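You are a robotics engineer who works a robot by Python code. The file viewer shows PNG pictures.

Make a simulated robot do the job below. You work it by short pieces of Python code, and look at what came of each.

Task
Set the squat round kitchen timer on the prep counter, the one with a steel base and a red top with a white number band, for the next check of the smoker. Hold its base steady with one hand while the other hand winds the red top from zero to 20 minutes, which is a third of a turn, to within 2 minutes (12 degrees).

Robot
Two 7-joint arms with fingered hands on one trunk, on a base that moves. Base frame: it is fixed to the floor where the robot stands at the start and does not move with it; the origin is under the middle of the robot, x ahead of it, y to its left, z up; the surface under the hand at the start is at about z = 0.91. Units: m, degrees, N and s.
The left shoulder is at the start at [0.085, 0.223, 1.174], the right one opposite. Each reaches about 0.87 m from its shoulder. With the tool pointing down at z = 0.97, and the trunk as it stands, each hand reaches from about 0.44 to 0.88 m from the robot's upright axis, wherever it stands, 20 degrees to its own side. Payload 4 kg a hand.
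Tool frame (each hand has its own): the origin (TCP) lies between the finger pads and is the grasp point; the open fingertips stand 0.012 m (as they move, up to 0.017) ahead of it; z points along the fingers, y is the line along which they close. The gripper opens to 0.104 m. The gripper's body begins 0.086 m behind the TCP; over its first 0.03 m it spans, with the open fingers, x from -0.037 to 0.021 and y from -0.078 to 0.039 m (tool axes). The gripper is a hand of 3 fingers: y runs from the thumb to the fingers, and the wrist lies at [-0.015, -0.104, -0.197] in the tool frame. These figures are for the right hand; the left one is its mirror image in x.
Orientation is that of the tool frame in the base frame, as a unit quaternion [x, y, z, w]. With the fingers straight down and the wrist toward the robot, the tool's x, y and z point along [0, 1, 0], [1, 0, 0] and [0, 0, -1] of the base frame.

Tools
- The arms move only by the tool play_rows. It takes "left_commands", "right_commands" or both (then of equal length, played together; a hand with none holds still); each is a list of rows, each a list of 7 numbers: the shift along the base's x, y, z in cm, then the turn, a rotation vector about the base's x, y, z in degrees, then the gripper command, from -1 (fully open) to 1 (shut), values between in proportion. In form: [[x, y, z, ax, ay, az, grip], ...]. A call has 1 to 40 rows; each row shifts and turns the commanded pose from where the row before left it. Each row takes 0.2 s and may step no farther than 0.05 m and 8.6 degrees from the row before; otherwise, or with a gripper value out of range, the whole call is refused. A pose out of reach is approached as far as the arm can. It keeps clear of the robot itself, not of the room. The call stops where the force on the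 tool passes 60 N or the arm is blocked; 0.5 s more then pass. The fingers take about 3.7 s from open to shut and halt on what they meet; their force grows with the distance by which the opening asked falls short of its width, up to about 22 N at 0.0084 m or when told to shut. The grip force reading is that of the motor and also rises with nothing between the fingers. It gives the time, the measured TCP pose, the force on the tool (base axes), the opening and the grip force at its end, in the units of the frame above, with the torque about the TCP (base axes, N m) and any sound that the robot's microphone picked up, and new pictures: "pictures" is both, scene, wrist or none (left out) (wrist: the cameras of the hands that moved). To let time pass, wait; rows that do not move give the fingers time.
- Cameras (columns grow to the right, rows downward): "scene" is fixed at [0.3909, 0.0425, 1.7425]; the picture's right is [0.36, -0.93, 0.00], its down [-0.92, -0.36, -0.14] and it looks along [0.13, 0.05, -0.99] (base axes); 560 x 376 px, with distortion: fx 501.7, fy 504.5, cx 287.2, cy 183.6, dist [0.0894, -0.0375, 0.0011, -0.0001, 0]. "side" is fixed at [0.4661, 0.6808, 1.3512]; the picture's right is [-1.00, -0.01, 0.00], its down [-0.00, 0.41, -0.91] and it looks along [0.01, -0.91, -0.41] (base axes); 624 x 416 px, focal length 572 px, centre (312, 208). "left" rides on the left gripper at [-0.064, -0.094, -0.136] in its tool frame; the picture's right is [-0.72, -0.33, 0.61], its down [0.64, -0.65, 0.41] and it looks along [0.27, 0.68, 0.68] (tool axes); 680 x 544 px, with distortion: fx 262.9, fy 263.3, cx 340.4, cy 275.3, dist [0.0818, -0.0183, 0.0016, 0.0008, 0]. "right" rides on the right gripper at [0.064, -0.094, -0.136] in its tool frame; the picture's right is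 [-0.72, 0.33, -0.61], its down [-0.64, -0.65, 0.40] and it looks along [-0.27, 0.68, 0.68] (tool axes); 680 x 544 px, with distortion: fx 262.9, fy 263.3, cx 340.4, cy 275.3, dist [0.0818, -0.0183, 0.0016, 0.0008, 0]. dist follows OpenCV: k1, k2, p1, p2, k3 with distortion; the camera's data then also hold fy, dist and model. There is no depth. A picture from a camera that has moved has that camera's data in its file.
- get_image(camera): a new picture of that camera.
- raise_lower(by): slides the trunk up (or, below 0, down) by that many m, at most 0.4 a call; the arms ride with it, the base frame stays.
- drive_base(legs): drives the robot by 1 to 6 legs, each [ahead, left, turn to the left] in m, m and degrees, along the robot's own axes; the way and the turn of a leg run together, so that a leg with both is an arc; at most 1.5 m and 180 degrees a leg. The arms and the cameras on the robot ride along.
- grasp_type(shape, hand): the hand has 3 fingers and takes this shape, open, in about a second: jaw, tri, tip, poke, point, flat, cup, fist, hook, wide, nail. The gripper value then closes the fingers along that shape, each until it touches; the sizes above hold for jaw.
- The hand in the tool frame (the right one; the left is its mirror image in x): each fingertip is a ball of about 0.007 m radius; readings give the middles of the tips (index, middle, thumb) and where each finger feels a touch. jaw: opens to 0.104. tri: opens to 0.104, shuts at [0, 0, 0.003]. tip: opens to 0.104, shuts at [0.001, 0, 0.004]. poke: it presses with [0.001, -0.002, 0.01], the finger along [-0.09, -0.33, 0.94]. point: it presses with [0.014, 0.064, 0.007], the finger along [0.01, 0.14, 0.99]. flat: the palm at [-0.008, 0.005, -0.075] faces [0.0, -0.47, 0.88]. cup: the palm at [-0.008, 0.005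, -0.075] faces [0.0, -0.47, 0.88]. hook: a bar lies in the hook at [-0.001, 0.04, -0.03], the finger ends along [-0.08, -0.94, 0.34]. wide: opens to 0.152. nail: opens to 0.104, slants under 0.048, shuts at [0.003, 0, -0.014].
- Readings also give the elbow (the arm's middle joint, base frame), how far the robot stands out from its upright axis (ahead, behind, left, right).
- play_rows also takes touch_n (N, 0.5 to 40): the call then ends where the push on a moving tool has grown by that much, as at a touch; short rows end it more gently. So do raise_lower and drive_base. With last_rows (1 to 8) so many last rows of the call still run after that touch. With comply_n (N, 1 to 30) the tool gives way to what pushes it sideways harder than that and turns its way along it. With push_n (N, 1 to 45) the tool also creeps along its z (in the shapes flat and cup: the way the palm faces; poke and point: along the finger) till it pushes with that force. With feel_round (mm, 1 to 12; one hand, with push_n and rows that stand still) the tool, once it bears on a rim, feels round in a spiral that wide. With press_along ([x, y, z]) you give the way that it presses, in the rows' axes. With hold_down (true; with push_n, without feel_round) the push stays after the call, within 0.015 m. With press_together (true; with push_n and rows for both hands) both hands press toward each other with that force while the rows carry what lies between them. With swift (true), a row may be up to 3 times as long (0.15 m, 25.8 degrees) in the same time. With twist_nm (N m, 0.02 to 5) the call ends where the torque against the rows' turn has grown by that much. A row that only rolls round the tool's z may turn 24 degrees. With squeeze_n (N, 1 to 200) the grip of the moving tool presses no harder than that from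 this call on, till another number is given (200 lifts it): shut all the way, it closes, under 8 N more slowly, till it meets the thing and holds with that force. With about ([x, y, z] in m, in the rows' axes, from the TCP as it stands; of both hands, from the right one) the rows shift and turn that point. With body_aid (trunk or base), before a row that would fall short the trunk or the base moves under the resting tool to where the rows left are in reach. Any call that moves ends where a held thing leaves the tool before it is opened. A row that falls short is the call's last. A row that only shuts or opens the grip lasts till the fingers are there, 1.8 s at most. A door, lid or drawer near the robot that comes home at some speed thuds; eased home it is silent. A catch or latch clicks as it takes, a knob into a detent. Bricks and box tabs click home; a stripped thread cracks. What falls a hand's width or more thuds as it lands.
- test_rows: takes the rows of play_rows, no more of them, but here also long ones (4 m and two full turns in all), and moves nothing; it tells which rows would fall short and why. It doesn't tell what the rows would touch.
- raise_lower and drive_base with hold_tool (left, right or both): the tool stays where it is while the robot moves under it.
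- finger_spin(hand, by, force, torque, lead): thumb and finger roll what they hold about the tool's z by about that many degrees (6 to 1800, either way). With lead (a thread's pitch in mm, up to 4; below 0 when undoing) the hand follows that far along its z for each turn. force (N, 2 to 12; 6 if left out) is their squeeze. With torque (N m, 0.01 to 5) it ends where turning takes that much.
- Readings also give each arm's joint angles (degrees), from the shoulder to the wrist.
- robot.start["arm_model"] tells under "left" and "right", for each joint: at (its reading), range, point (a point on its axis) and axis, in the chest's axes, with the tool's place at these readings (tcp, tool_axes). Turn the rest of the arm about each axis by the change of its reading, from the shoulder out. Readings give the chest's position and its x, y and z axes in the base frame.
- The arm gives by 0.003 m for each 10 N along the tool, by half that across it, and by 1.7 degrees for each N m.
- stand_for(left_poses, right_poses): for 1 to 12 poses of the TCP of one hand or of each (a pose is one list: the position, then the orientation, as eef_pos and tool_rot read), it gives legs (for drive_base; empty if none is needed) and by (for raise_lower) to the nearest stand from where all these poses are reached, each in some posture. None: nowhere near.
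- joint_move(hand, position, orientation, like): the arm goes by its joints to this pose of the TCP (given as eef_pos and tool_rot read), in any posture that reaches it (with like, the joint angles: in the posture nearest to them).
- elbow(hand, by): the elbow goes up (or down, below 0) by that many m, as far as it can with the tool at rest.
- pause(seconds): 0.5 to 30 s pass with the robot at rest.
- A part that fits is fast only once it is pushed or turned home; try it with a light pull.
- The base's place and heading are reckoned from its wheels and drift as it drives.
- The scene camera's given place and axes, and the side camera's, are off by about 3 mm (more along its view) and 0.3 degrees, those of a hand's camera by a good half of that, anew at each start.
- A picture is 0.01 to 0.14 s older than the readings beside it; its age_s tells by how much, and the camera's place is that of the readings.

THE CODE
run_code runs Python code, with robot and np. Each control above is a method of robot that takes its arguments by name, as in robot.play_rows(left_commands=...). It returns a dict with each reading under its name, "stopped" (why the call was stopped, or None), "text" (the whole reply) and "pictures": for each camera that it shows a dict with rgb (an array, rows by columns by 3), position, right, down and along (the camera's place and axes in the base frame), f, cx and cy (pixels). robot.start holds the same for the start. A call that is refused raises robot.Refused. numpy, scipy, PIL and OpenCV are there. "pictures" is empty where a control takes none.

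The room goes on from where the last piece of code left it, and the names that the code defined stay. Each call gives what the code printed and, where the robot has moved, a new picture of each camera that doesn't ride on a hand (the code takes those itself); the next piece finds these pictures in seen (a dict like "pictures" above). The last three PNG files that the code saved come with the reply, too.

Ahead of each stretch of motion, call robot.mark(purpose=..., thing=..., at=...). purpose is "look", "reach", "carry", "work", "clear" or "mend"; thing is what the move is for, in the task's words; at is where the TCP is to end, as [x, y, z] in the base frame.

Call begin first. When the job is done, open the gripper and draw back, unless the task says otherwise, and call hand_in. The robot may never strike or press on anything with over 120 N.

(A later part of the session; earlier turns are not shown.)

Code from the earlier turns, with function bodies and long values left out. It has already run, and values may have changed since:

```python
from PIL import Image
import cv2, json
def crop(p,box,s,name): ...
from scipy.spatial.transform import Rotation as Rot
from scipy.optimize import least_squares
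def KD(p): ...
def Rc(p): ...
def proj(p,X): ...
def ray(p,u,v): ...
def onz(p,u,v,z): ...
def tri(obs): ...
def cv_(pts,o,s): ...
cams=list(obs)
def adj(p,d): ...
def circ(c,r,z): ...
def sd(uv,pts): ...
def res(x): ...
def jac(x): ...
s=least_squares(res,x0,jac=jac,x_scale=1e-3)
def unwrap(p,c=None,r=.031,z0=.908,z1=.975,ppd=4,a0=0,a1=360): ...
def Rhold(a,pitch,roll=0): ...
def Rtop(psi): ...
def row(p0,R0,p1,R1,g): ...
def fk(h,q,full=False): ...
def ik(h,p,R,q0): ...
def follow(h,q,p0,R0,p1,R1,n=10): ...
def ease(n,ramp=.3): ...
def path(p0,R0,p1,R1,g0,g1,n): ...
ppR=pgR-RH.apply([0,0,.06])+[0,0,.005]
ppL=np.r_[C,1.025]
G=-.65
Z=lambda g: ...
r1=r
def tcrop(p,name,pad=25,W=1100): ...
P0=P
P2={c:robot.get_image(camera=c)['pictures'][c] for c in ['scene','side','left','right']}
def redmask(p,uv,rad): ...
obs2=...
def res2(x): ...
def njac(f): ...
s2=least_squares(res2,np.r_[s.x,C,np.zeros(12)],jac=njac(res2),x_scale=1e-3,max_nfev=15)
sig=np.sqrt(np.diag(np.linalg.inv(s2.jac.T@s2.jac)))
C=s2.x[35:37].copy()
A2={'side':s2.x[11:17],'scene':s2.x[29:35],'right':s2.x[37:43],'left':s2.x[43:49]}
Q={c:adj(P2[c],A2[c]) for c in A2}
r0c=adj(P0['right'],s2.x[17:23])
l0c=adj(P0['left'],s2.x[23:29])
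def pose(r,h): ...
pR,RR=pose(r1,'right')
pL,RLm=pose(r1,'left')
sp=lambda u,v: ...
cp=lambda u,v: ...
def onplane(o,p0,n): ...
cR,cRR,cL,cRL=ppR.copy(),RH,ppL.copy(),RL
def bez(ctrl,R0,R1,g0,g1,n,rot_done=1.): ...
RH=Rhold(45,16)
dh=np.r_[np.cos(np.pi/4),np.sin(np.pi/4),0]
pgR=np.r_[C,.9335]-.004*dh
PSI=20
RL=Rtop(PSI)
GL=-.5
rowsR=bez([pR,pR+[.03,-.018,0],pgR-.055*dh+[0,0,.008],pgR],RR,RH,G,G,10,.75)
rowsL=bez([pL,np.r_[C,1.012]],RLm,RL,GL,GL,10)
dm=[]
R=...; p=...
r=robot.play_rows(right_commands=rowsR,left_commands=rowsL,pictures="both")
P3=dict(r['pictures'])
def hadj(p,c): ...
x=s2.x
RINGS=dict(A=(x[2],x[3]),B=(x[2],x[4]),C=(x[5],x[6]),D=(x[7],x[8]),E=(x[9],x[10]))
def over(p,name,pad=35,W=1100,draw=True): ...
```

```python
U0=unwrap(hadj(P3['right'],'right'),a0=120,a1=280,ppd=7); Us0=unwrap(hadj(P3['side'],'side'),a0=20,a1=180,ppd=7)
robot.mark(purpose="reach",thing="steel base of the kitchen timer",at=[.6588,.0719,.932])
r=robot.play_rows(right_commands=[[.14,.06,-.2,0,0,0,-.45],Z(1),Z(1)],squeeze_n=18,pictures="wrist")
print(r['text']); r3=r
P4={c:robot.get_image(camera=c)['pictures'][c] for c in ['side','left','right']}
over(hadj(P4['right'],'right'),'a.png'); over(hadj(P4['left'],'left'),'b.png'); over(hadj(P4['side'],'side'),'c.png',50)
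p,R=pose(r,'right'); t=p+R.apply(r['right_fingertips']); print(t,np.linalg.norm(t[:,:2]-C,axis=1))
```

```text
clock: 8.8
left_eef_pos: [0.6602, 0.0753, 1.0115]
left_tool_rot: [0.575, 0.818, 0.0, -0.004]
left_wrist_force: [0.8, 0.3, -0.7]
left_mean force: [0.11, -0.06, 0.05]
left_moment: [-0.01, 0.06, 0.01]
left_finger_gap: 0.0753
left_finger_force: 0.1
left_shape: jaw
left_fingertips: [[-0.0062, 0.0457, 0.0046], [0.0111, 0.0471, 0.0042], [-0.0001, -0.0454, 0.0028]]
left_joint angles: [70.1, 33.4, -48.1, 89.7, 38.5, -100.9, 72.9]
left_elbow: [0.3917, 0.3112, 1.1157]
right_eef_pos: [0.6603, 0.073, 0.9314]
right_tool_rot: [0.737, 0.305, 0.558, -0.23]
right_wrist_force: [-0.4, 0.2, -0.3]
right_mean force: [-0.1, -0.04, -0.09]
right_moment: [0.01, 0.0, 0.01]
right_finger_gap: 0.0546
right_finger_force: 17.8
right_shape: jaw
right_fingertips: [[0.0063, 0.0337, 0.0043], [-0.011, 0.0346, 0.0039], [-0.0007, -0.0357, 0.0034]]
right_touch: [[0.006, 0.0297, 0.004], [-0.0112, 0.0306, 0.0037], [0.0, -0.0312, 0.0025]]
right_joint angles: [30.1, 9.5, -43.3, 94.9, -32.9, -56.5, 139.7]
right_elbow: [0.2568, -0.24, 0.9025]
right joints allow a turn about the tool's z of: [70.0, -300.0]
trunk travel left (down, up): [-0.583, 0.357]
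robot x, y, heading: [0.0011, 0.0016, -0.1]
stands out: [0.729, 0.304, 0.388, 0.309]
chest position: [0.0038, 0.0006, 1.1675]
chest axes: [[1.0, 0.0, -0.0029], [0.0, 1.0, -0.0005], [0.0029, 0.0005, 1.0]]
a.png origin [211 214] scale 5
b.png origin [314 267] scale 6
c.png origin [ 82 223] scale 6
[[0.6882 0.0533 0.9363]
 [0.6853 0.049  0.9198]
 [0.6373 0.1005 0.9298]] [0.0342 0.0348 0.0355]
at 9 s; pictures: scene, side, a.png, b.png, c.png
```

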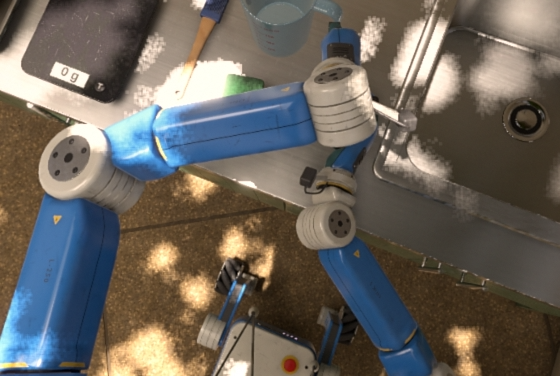

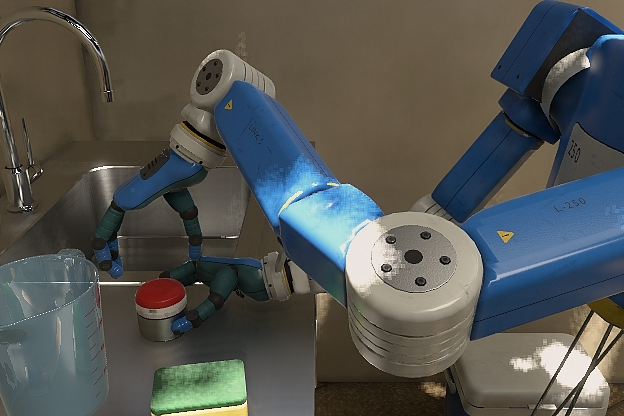

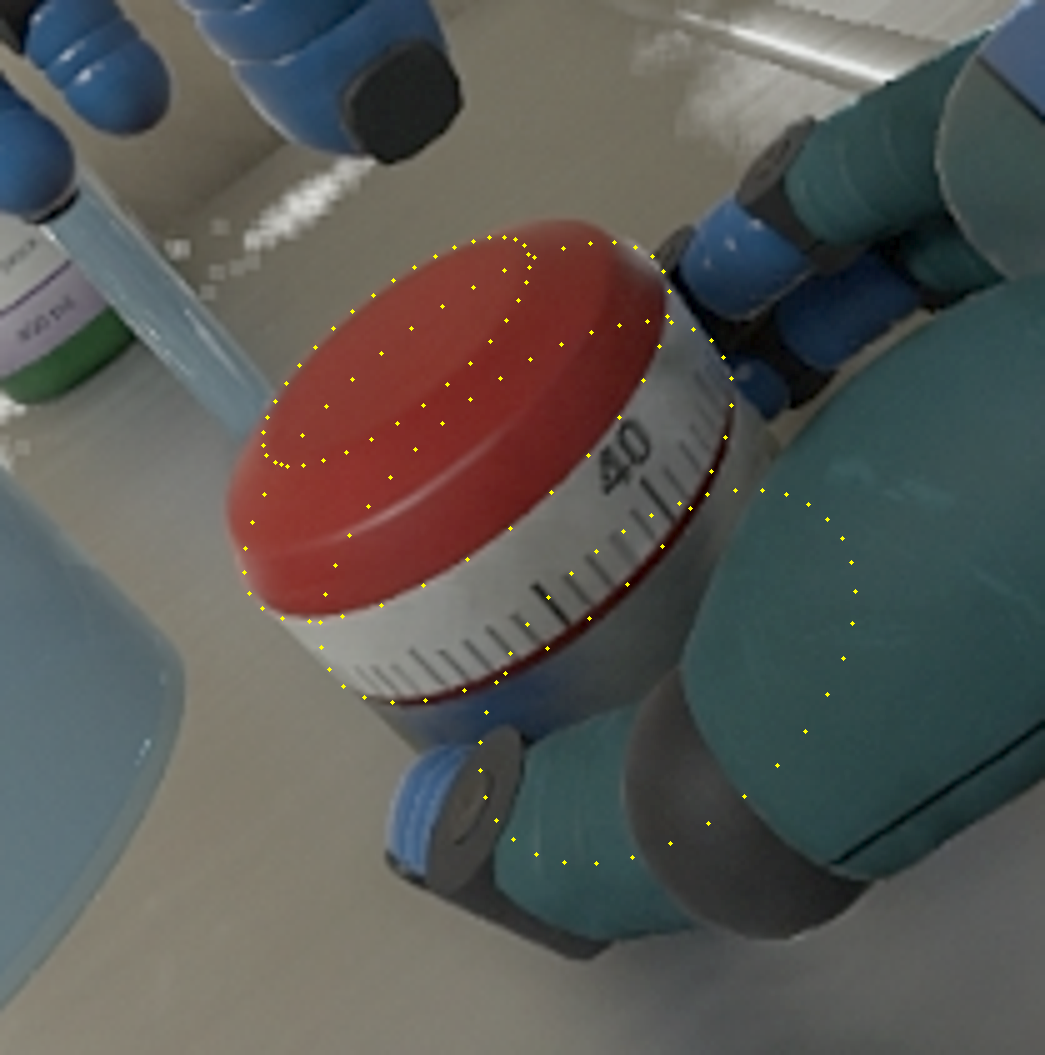

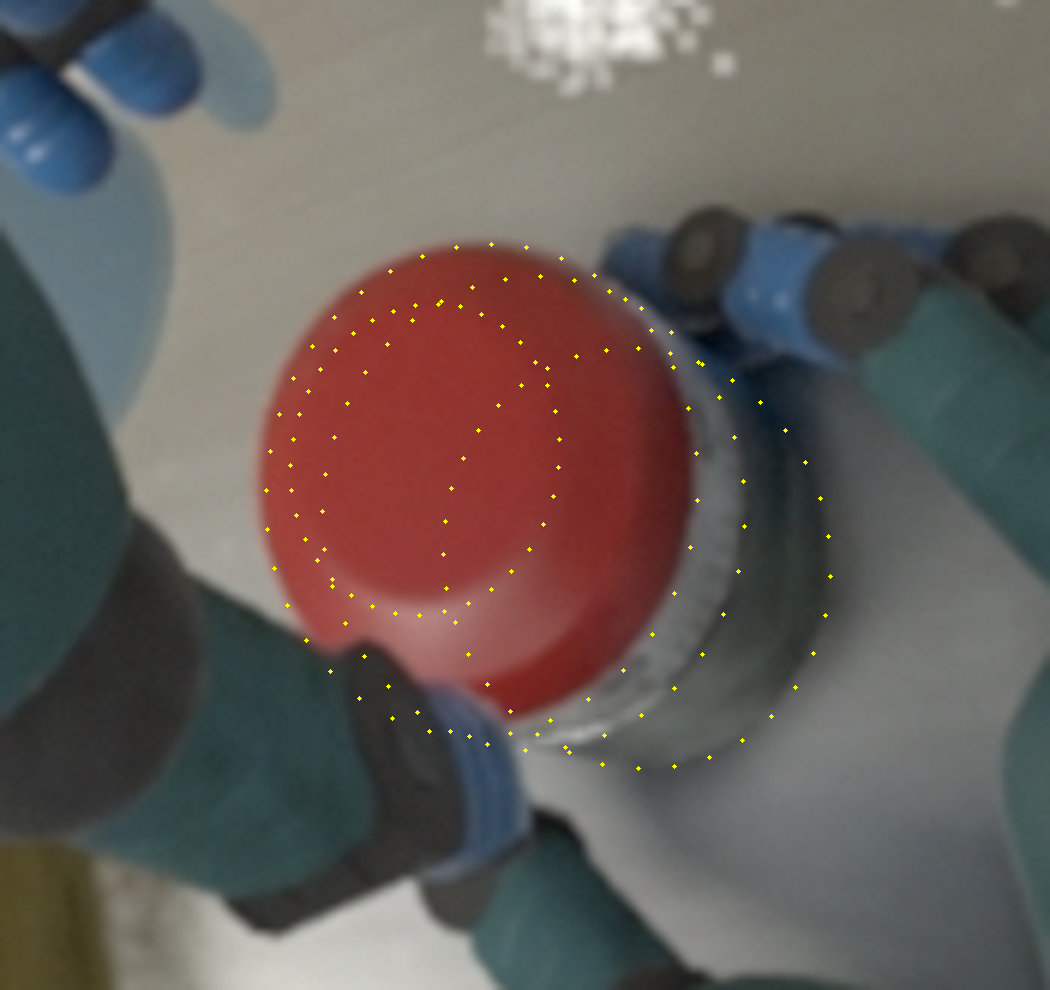

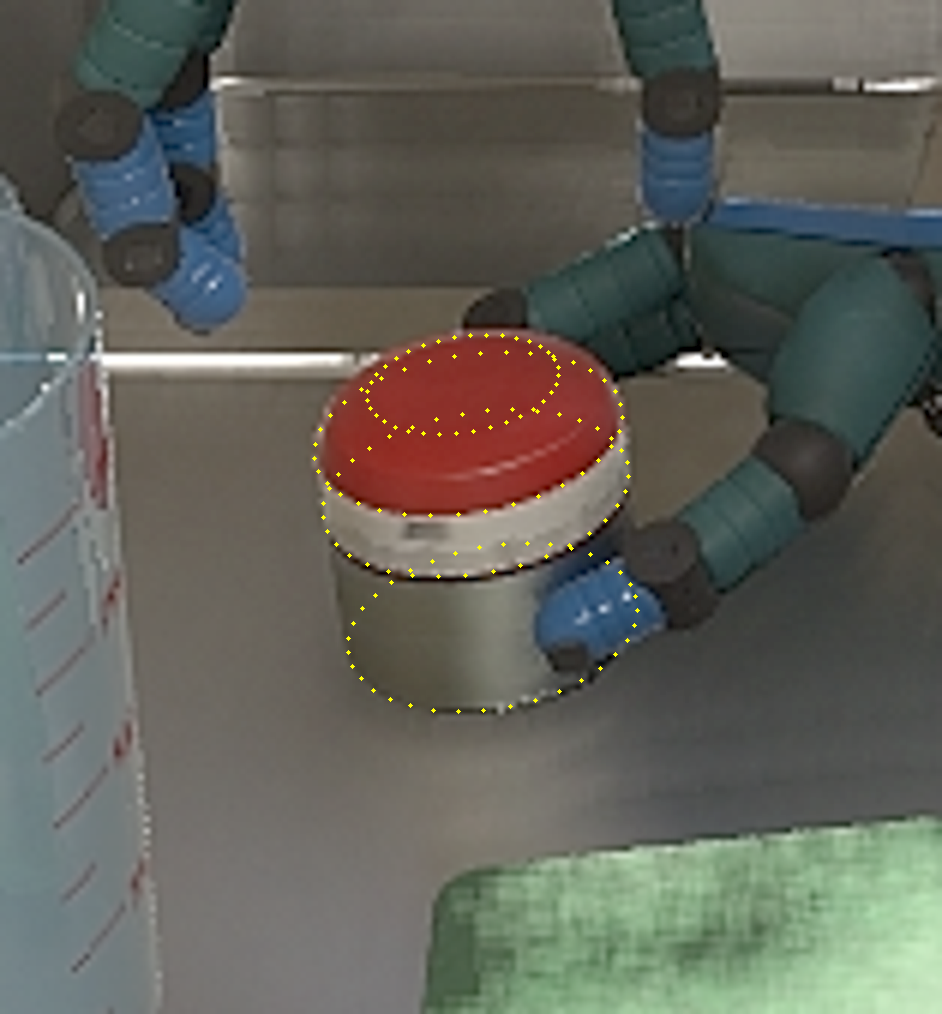

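```python
q4={c:hadj(P4[c],c) for c in P4}
sp=lambda u,v:(q4['side'],82+u/6-.5,223+v/6-.5); rp=lambda u,v:(q4['right'],211+u/5-.5,214+v/5-.5); lp=lambda u,v:(q4['left'],314+u/6-.5,267+v/6-.5)
J={}
for n,o in dict(thMCP=[sp(803,468),rp(755,805)],thIPtop=[sp(660,550),rp(470,805)],iDIPtop=[lp(706,252),rp(680,255)],iPIPtop=[lp(864,290),rp(775,165),sp(495,312)]).items():
    X,e=tri(o); J[n]=X; d=X[:2]-C; print(n,X,'r',np.linalg.norm(d).round(4),'phi',np.degrees(np.arctan2(d[1],d[0])).round(),np.round(e,1).tolist())
for rad in(.0454,.042,.036):
    print(rad,[(ph,round(float(np.linalg.norm(np.r_[C+rad*np.array([np.cos(np.radians(ph)),np.sin(np.radians(ph))]),.9585]-J['thMCP'])),4)) for ph in(200,190,180)])
U1=unwrap(q4['right'],a0=120,a1=280,ppd=7)
Image.fromarray(np.vstack([U0,U1])).save('a.png')
```

```text
thMCP [0.5933 0.0691 0.9474] r 0.0681 phi -176.0 [[0.1, 0.2], [-0.3, -0.9]]
thIPtop [0.6194 0.0933 0.9439] r 0.046 phi 155.0 [[-0.2, -0.3], [0.2, 0.8]]
iDIPtop [0.6846 0.0382 0.9469] r 0.043 phi -57.0 [[1.6, 0.2], [-1.6, 0.3]]
iPIPtop [0.67   0.0209 0.9557] r 0.0541 phi -81.0 [[-0.3, 0.9], [0.5, -1.4], [-0.4, 0.4]]
0.0454 [(200, 0.0295), (190, 0.0259), (180, 0.0256)]
0.042 [(200, 0.0319), (190, 0.0289), (180, 0.0287)]
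0.036 [(200, 0.0366), (190, 0.0343), (180, 0.0342)]
at 9 s; pictures: a.png
```

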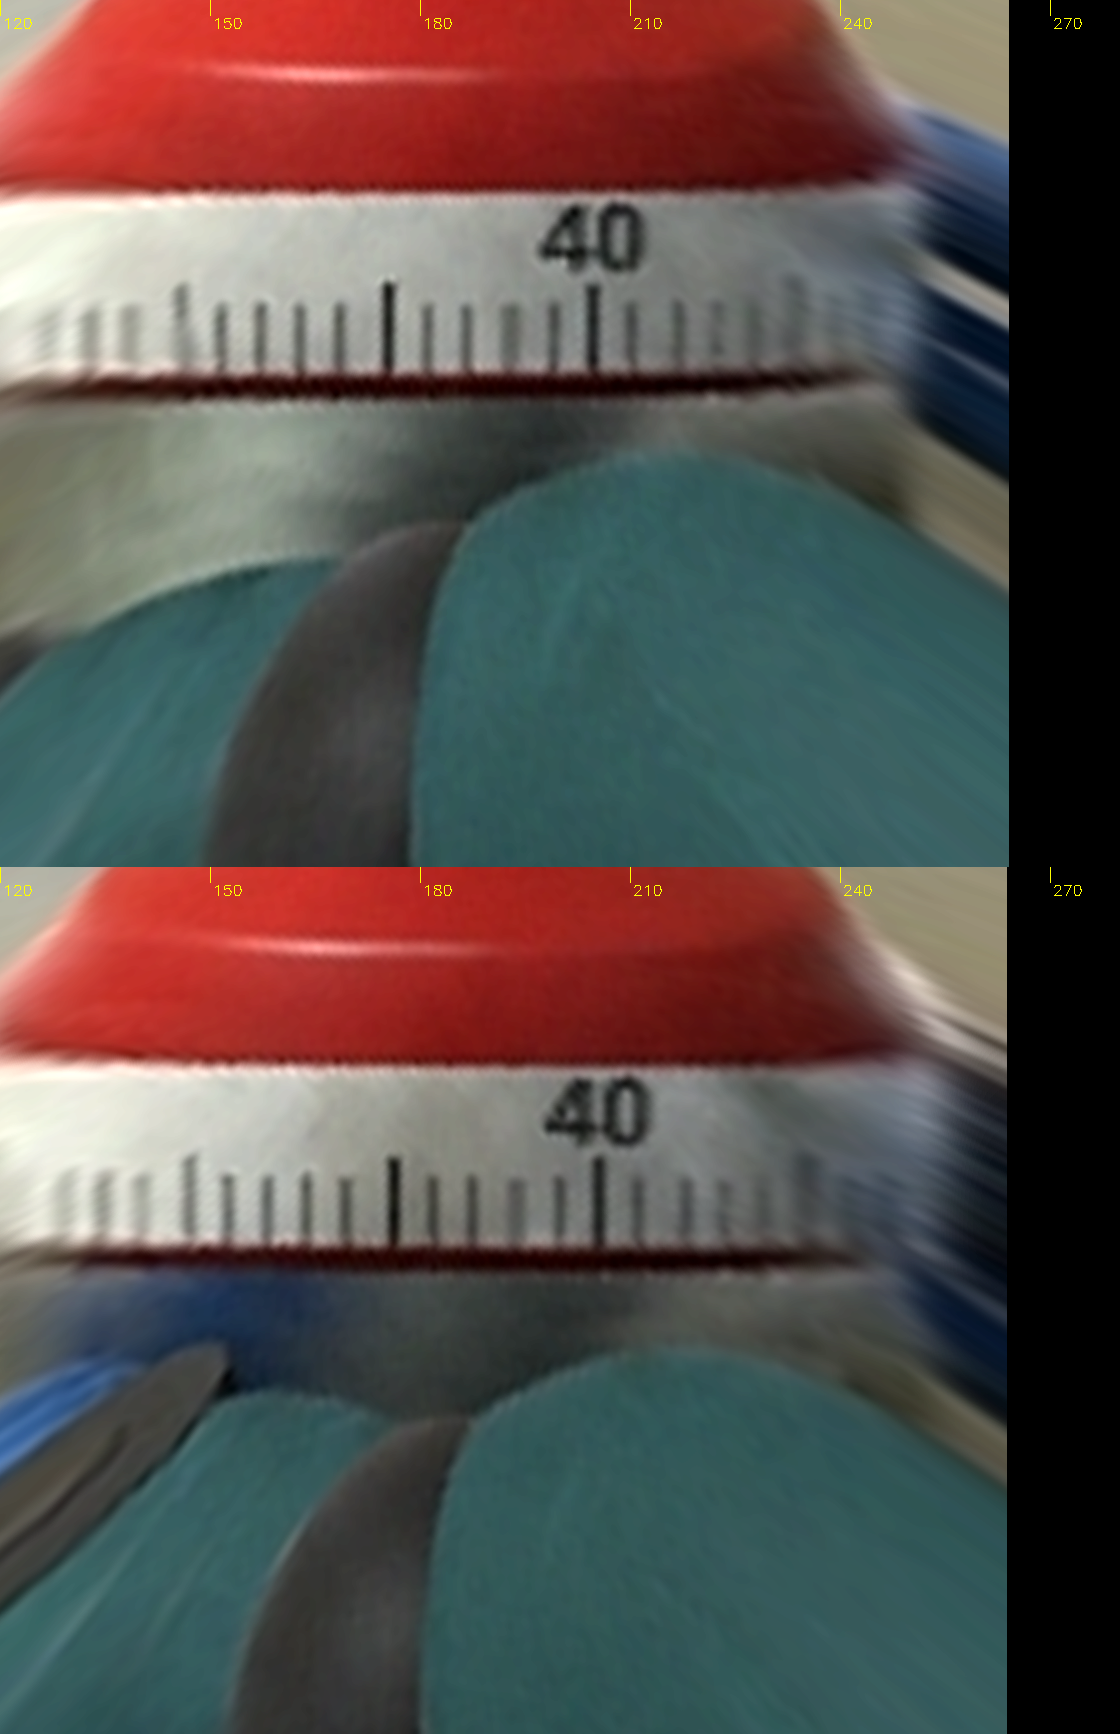

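```python
pL,RLm=pose(r3,'left'); pgL=np.r_[C,.9618]
robot.mark(purpose="reach",thing="red top of the kitchen timer",at=[float(x) for x in pgL])
start=(pL+np.r_[C,1.012])/2
r=robot.play_rows(left_commands=path(start,RL,pgL,RL,GL,GL,5))
p,R=pose(r,'left'); print(r['stopped'],p,r['left_wrist_force'],r.get('left_touch'))
if r['stopped'] is None and np.linalg.norm(r['left_wrist_force'])<3 and np.linalg.norm(p-pgL)<.003:
    r=robot.play_rows(left_commands=[Z(1),Z(1)],squeeze_n=14)
print(r['text']); r4=r
def look():
    PP={c:robot.get_image(camera=c)['pictures'][c] for c in ['side','left','right']}; q={c:hadj(PP[c],c) for c in PP}
    over(q['right'],'a.png'); over(q['left'],'b.png'); over(q['side'],'c.png',50); return q
q5=look()
p,R=pose(r,'left'); t=p+R.apply(r['left_fingertips']); print(t,np.linalg.norm(t[:,:2]-C,axis=1))
```

```text
None [0.6621 0.0756 0.9616] [0.1, -0.3, 0.1] None
clock: 11.8
left_eef_pos: [0.6617, 0.0755, 0.9617]
left_tool_rot: [0.575, 0.818, 0.0, -0.004]
left_wrist_force: [-0.7, 0.8, -0.1]
left_mean force: [-0.03, 0.11, -0.14]
left_moment: [0.01, 0.03, -0.01]
left_finger_gap: 0.055
left_finger_force: 14.0
left_shape: jaw
left_fingertips: [[-0.006, 0.0343, 0.004], [0.0108, 0.0342, 0.004], [0.0006, -0.0355, 0.0026]]
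left_touch: [[-0.0066, 0.0303, 0.0044], [0.0091, 0.0293, 0.0037], [0.0, -0.0311, 0.0029]]
left_joint angles: [65.6, 32.5, -50.3, 89.6, 34.9, -97.0, 74.4]
left_elbow: [0.3824, 0.3171, 1.0909]
right_eef_pos: [0.6602, 0.0728, 0.9316]
right_tool_rot: [0.736, 0.306, 0.558, -0.23]
right_wrist_force: [-0.8, -0.3, 0.6]
right_mean force: [0.22, 0.26, 0.5]
right_moment: [-0.01, -0.02, -0.02]
right_finger_gap: 0.0543
right_finger_force: 17.9
right_shape: jaw
right_fingertips: [[0.0063, 0.0337, 0.0043], [-0.011, 0.0346, 0.0039], [-0.0007, -0.0357, 0.0034]]
right_touch: [[0.0066, 0.0298, 0.0031], [-0.0104, 0.0307, 0.0039], [-0.0001, -0.0305, 0.003]]
right_joint angles: [30.1, 9.5, -43.3, 94.9, -32.9, -56.5, 139.8]
right_elbow: [0.2557, -0.2391, 0.9015]
left joints allow a turn about the tool's z of: [140.0, -90.0]
trunk travel left (down, up): [-0.583, 0.357]
robot x, y, heading: [0.0011, 0.0016, -0.1]
stands out: [0.723, 0.304, 0.39, 0.309]
chest position: [0.0036, 0.0006, 1.1675]
chest axes: [[1.0, 0.0, -0.0027], [0.0, 1.0, -0.0005], [0.0027, 0.0005, 1.0]]
a.png origin [211 214] scale 5
b.png origin [270 243] scale 5
c.png origin [ 82 223] scale 6
[[0.696  0.0815 0.9575]
 [0.6902 0.0973 0.9576]
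 [0.6281 0.0641 0.9593]] [0.0355 0.037  0.0347]
at 12 s; pictures: scene, side, a.png, b.png, c.png
```

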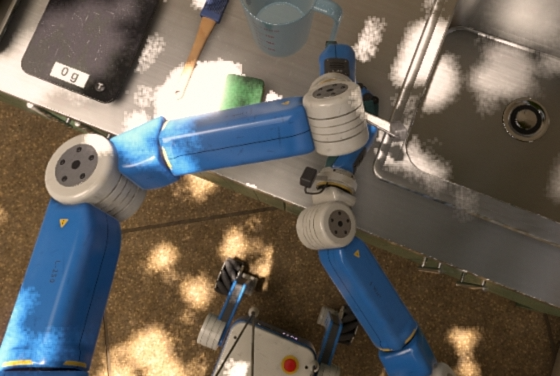

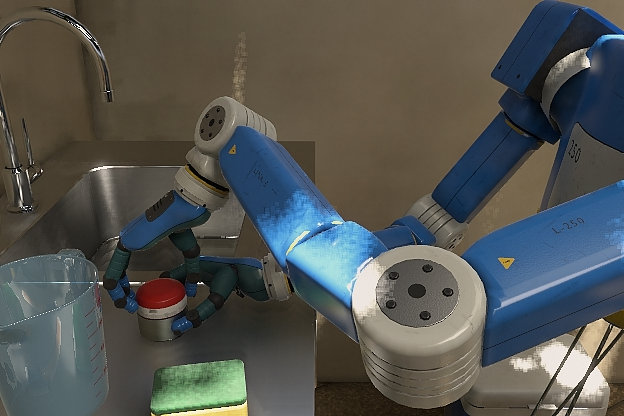

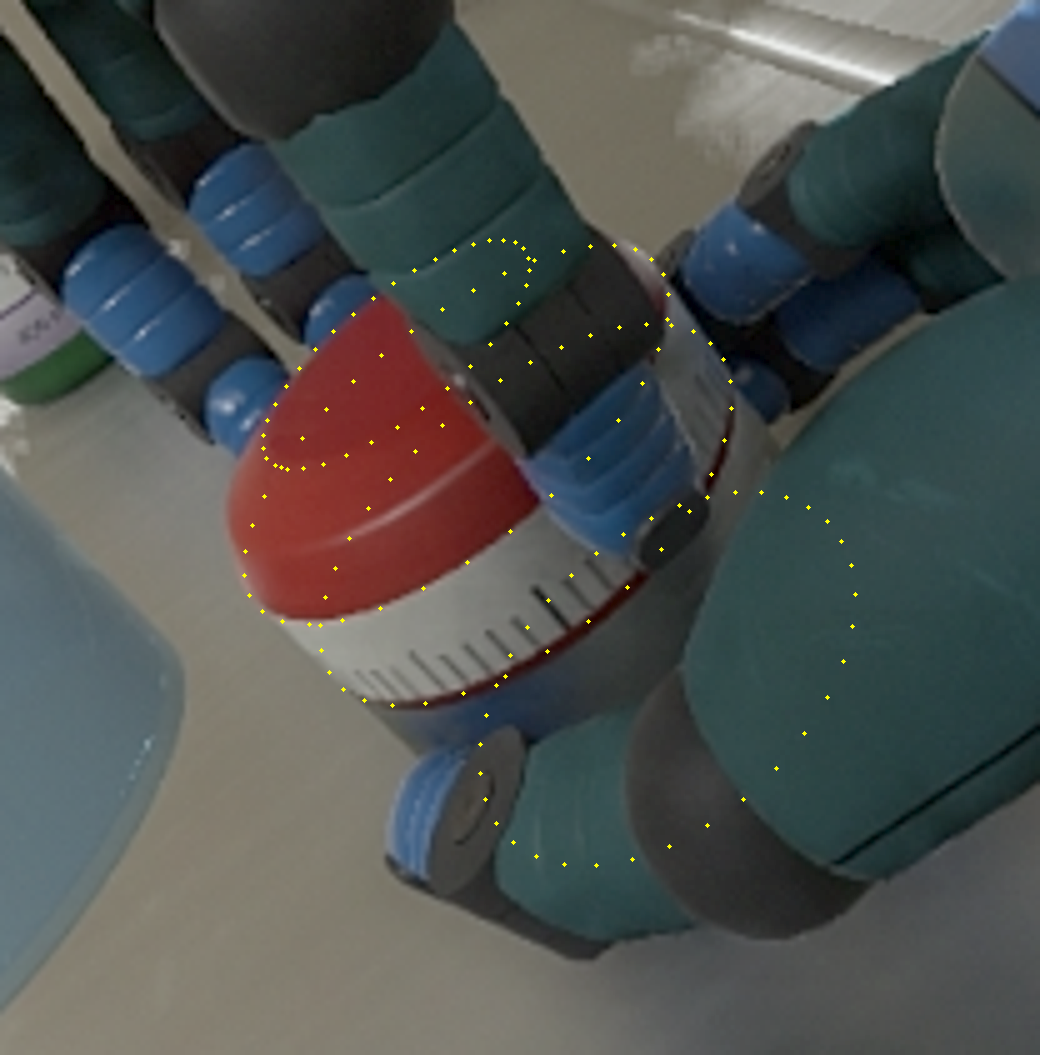

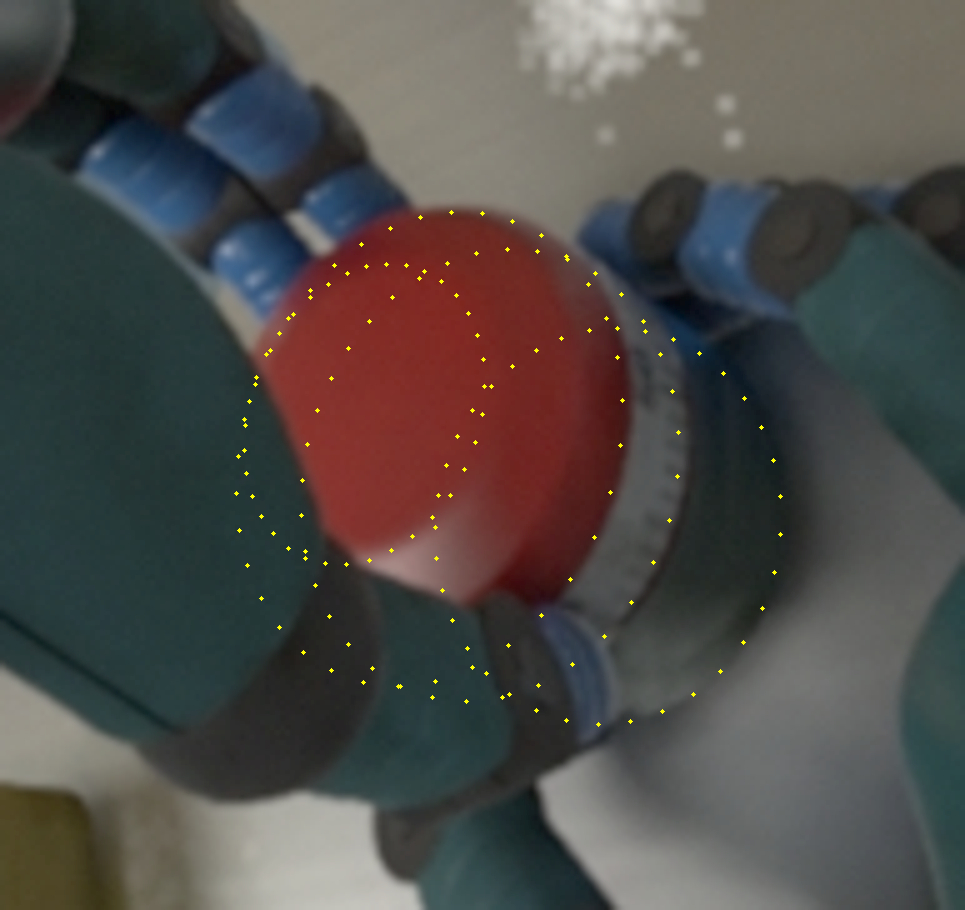

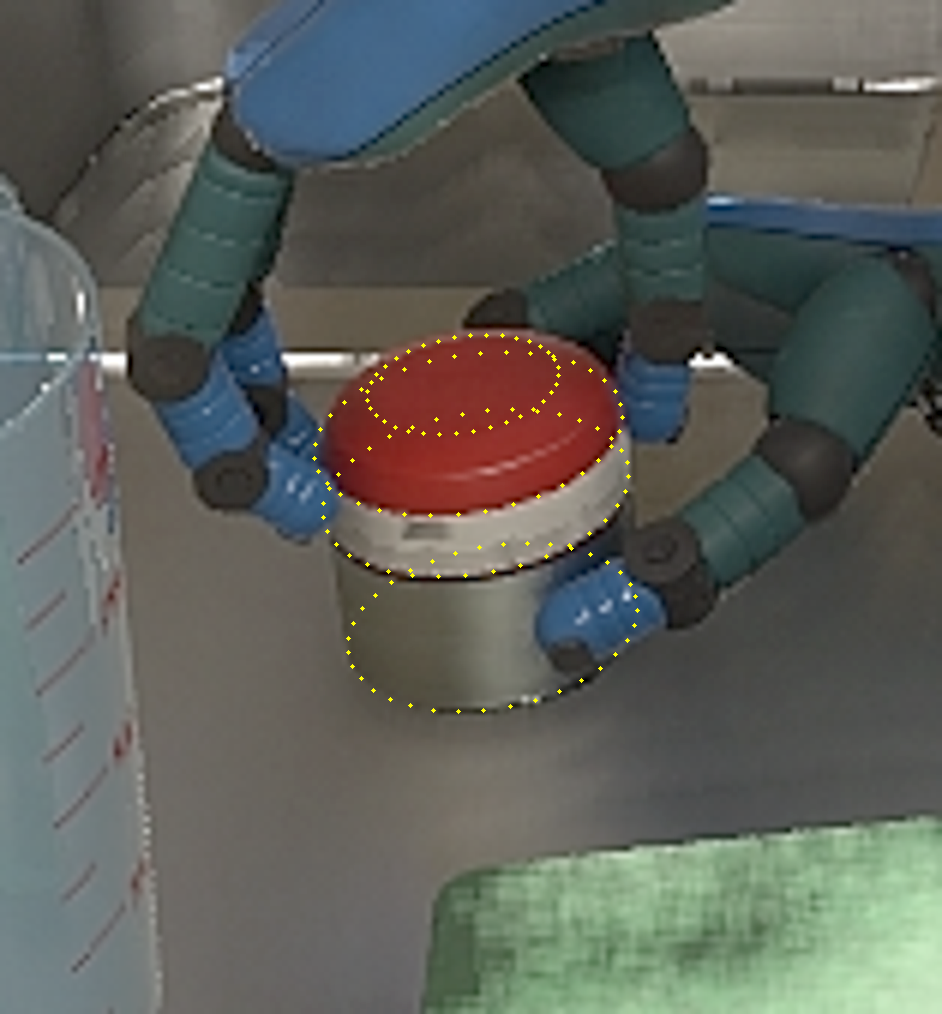

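```python
def avg(c,n=6):
    ps=[robot.get_image(camera=c)['pictures'][c] for _ in range(n)]; p=dict(ps[0]); p['rgb']=np.mean([x['rgb'] for x in ps],0).astype(np.float32); return hadj(p,c)
def st(u):
    g=u.astype(float).mean(2); lo,hi=np.percentile(g[40:-20],[1,97]); return np.clip((g-lo)/(hi-lo)*255,0,255).astype(np.uint8)
kw=dict(z0=.944,z1=.9615,ppd=10)
C0=s2.x[:2]
top=[st(unwrap(avg('left'),a0=241,a1=291,**kw)),st(unwrap(r0c,c=C0,a0=241,a1=291,**kw)),st(unwrap(r0c,c=C0,a0=181,a1=231,**kw))]
bot=[st(unwrap(avg('side'),a0=61,a1=111,**kw)),st(unwrap(adj(P0['side'],A2['side']),c=C0,a0=61,a1=111,**kw)),st(unwrap(Q['side'],a0=61,a1=111,**kw))]
Image.fromarray(np.vstack([np.hstack(top),np.hstack(bot)])).save('a.png')
```

```text
at 12 s; pictures: a.png
```

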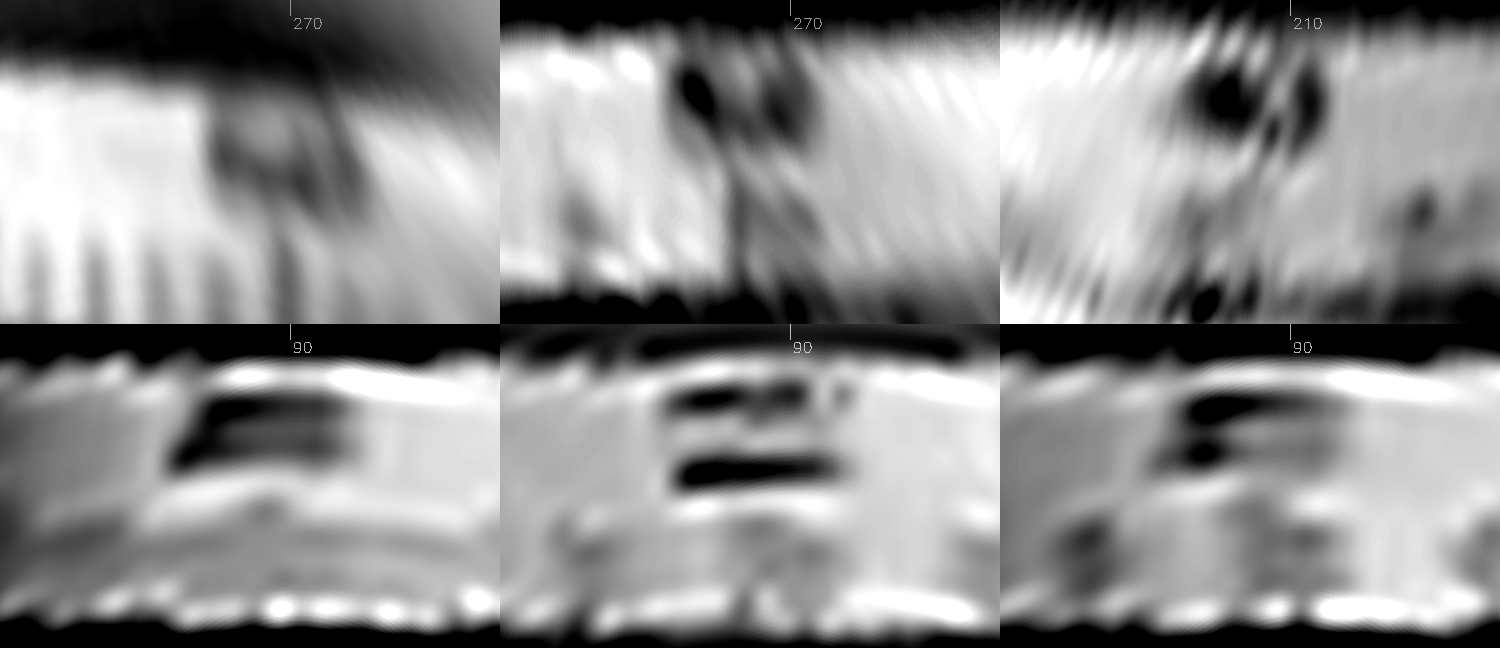

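```python
pL4,RL4=pose(r4,'left')
robot.mark(purpose="work",thing="wind the red top of the kitchen timer from zero to 20 minutes",at=[float(x) for x in np.r_[C,.9617]])
rows=[[0,0,0,0,0,float(-120.5*d),1] for d in np.diff(ease(22,.25))]
r=robot.play_rows(left_commands=rows,about=[-.0003,-.001,0],twist_nm=.4)
print(r['text']); r5=r
p,R=pose(r,'left'); print('hand turned',(R*RL4.inv()).as_rotvec(degrees=True))
q6=look()
U2=unwrap(q6['right'],a0=120,a1=280,ppd=7); Image.fromarray(np.vstack([U1[100:500],U2[100:500],unwrap(q6['left'],a0=40,a1=200,ppd=7)[100:600]])).save('c.png')
```

```text
clock: 16.5
left_eef_pos: [0.6613, 0.0729, 0.9627]
left_tool_rot: [0.995, -0.095, 0.004, 0.0]
left_wrist_force: [-3.5, 0.9, -0.6]
left_moment: [-0.01, 0.06, 0.06]
left_finger_gap: 0.0534
left_finger_force: 14.0
left_shape: jaw
left_fingertips: [[-0.006, 0.0343, 0.004], [0.0104, 0.0327, 0.0032], [-0.0008, -0.0364, 0.0027]]
left_touch: [[-0.0051, 0.029, 0.0034], [0.0097, 0.028, 0.0037], [-0.0014, -0.0322, 0.0033]]
left_joint angles: [71.3, 29.6, -42.4, 50.5, 97.6, -88.6, -71.3]
left_elbow: [0.396, 0.2929, 1.1193]
right_eef_pos: [0.6607, 0.0727, 0.9317]
right_tool_rot: [0.737, 0.304, 0.558, -0.229]
right_wrist_force: [1.2, -0.9, 1.1]
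right_moment: [0.03, 0.02, -0.03]
right_finger_gap: 0.0542
right_finger_force: 17.9
right_shape: jaw
right_fingertips: [[0.0053, 0.0337, 0.0037], [-0.011, 0.0346, 0.0039], [-0.0007, -0.0357, 0.0034]]
right_touch: [[0.005, 0.0298, 0.0038], [-0.0111, 0.0295, 0.0045], [-0.0002, -0.0302, 0.0037]]
right_joint angles: [30.1, 9.5, -43.2, 94.9, -32.9, -56.6, 139.8]
right_elbow: [0.2552, -0.2397, 0.9025]
left joints allow a turn about the tool's z of: [20.0, -210.0]
trunk travel left (down, up): [-0.583, 0.357]
robot x, y, heading: [0.0011, 0.0016, -0.1]
stands out: [0.749, 0.304, 0.372, 0.308]
chest position: [0.0037, 0.0008, 1.1675]
chest axes: [[1.0, -0.0001, -0.0028], [0.0001, 1.0, -0.0007], [0.0028, 0.0007, 1.0]]
hand turned [  -0.0984   -0.2668 -120.6992]
a.png origin [211 214] scale 5
b.png origin [274 245] scale 5
c.png origin [ 82 223] scale 6
at 16 s; pictures: scene, side, a.png, b.png, c.png
```

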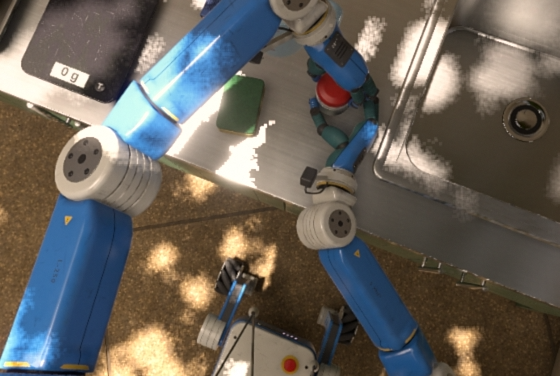

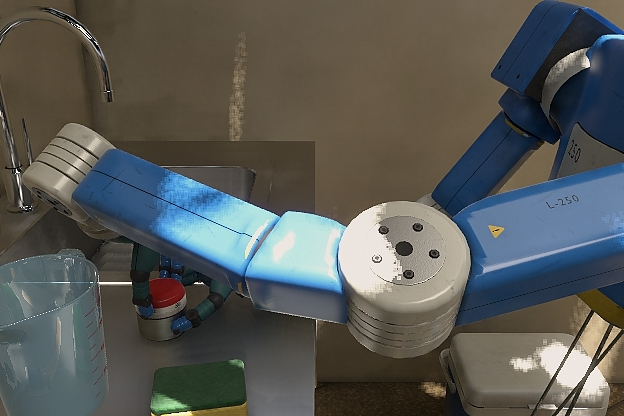

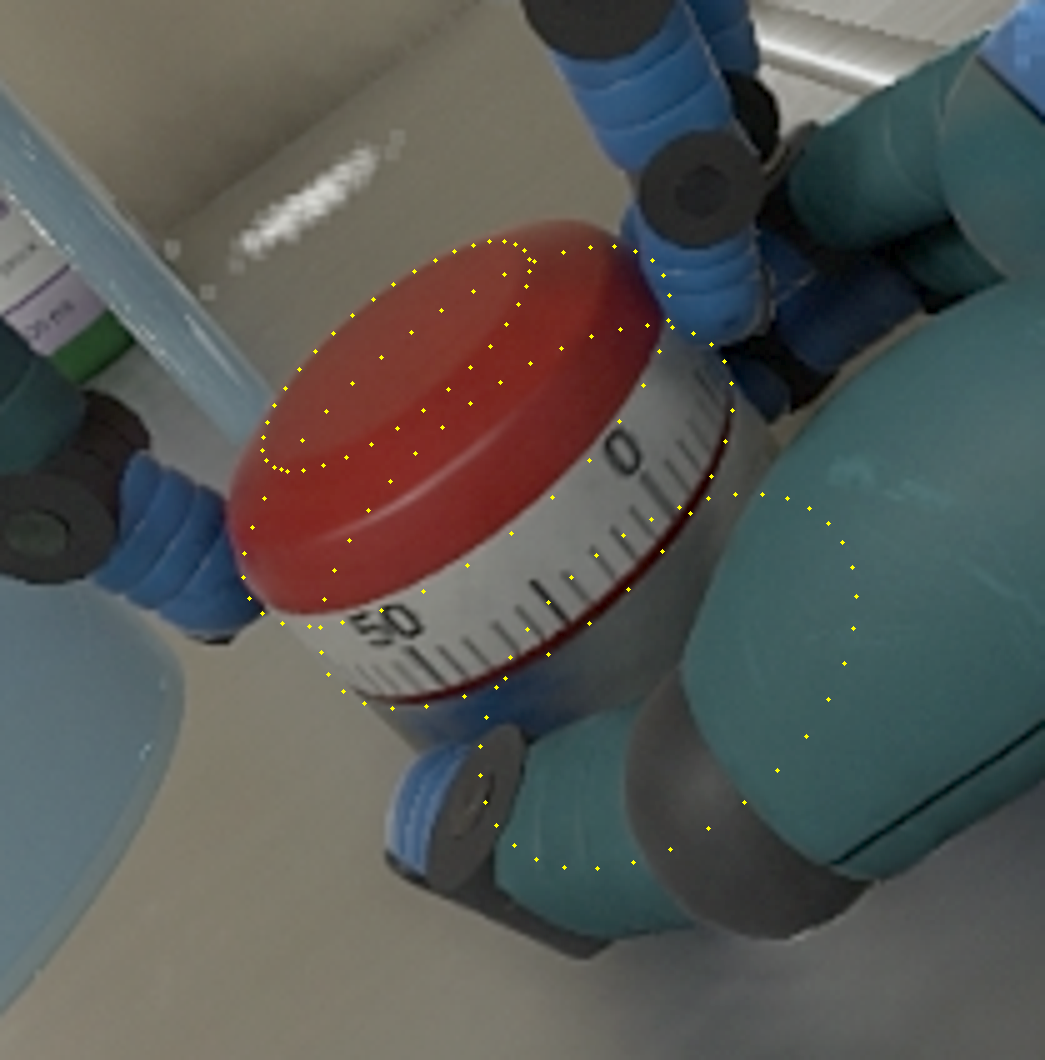

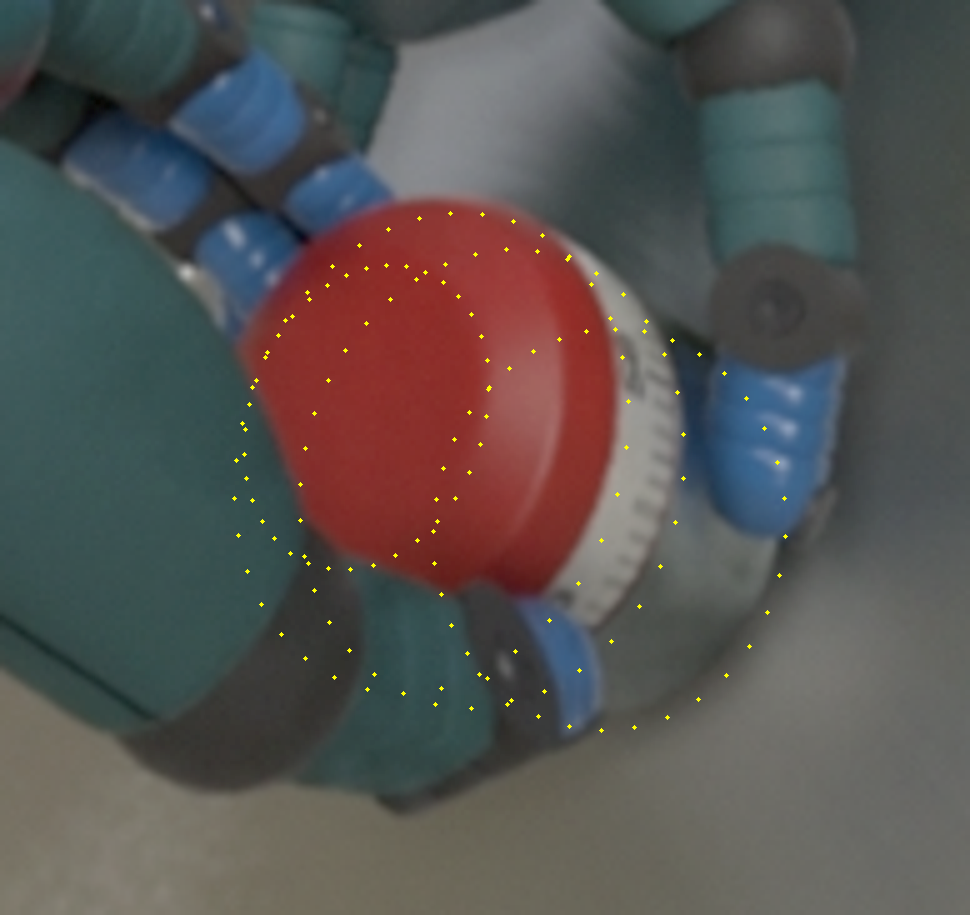

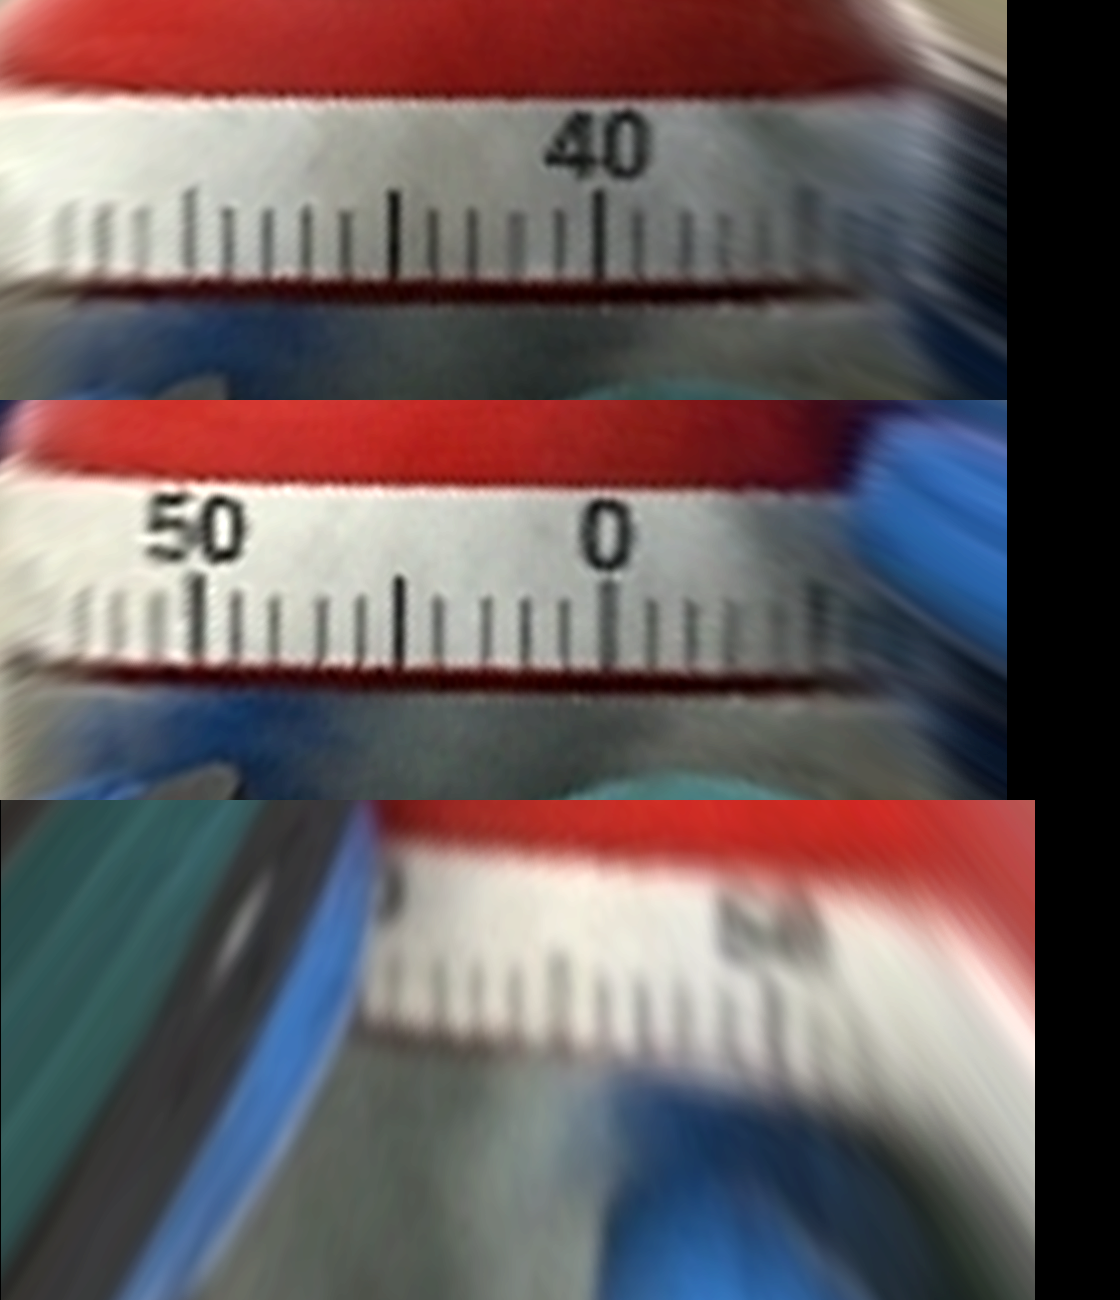

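```python
pL5,RL5=pose(r5,'left'); endL=np.array([.55,.20,1.11])
up=bez([pL5,pL5+[0,0,.07],pL5+[0,0,.12],endL],RL5,Rtop(-60),-.29,-.29,13)
for i,w in enumerate(up): w[6]=float(-.29-.5*max(0,i-2)/10)
t=robot.test_rows(left_commands=up); print(t['text'].split('\n')[0])
robot.mark(purpose="clear",thing="red top of the kitchen timer",at=endL.tolist())
r=robot.play_rows(left_commands=[Z(-.29)])
print({k:r.get(k) for k in('stopped','left_finger_gap','left_finger_force','left_fingertips','left_touch','left_wrist_force','right_touch','right_wrist_force')})
U3=unwrap(hadj(robot.get_image(camera='right')['pictures']['right'],'right'),a0=120,a1=280,ppd=7)
if r['left_finger_force']<2 and not any(r.get('left_touch') or []):
    r=robot.play_rows(left_commands=up); print('lifted')
print(r['text']); r6=r
q7=look(); U4=unwrap(q7['right'],a0=120,a1=280,ppd=7); Image.fromarray(np.vstack([U1[100:500],U3[100:500],U4[100:500]])).save('b.png')
```

```text
every row is in reach
{'stopped': None, 'left_finger_gap': 0.0678, 'left_finger_force': 0.1, 'left_fingertips': [[-0.0064, 0.0405, 0.0048], [0.011, 0.0399, 0.0048], [0.0003, -0.042, 0.0035]], 'left_touch': [None, [0.0149, 0.0444, 0.0089], None], 'left_wrist_force': [-0.6, 1.5, 0.5], 'right_touch': [[0.0053, 0.0304, 0.004], [-0.0113, 0.0298, 0.0039], [-0.0002, -0.0312, 0.0029]], 'right_wrist_force': [0.1, -0.4, 0.1]}
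clock: 17.8
left_eef_pos: [0.6614, 0.0727, 0.9625]
left_tool_rot: [0.996, -0.094, 0.004, -0.002]
left_wrist_force: [-0.6, 1.5, 0.5]
left_mean force: [-0.49, 0.86, 0.39]
left_moment: [0.01, -0.02, 0.02]
left_finger_gap: 0.0678
left_finger_force: 0.1
left_shape: jaw
left_fingertips: [[-0.0064, 0.0405, 0.0048], [0.011, 0.0399, 0.0048], [0.0003, -0.042, 0.0035]]
left_touch: [-, [0.0149, 0.0444, 0.0089], -]
left_joint angles: [71.2, 29.7, -42.4, 50.8, 97.4, -88.5, -71.0]
left_elbow: [0.3975, 0.2912, 1.1185]
right_eef_pos: [0.6602, 0.0727, 0.9315]
right_tool_rot: [0.736, 0.304, 0.559, -0.23]
right_wrist_force: [0.1, -0.4, 0.1]
right_mean force: [1.19, -1.28, 0.59]
right_moment: [0.04, -0.01, -0.03]
right_finger_gap: 0.0542
right_finger_force: 17.5
right_shape: jaw
right_fingertips: [[0.0053, 0.0337, 0.0037], [-0.011, 0.0346, 0.0039], [-0.0007, -0.0357, 0.0034]]
right_touch: [[0.0053, 0.0304, 0.004], [-0.0113, 0.0298, 0.0039], [-0.0002, -0.0312, 0.0029]]
right_joint angles: [30.0, 9.5, -43.3, 95.0, -33.0, -56.5, 139.8]
right_elbow: [0.2552, -0.2381, 0.8997]
left joints allow a turn about the tool's z of: [20.0, -210.0]
trunk travel left (down, up): [-0.583, 0.357]
robot x, y, heading: [0.0011, 0.0016, -0.1]
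stands out: [0.748, 0.304, 0.372, 0.309]
chest position: [0.0028, 0.0004, 1.167]
chest axes: [[1.0, 0.0, -0.003], [0.0, 1.0, -0.0006], [0.003, 0.0006, 1.0]]
a.png origin [211 214] scale 5
b.png origin [273 244] scale 5
c.png origin [ 82 223] scale 6
at 18 s; pictures: scene, side, a.png, c.png, b.png
```

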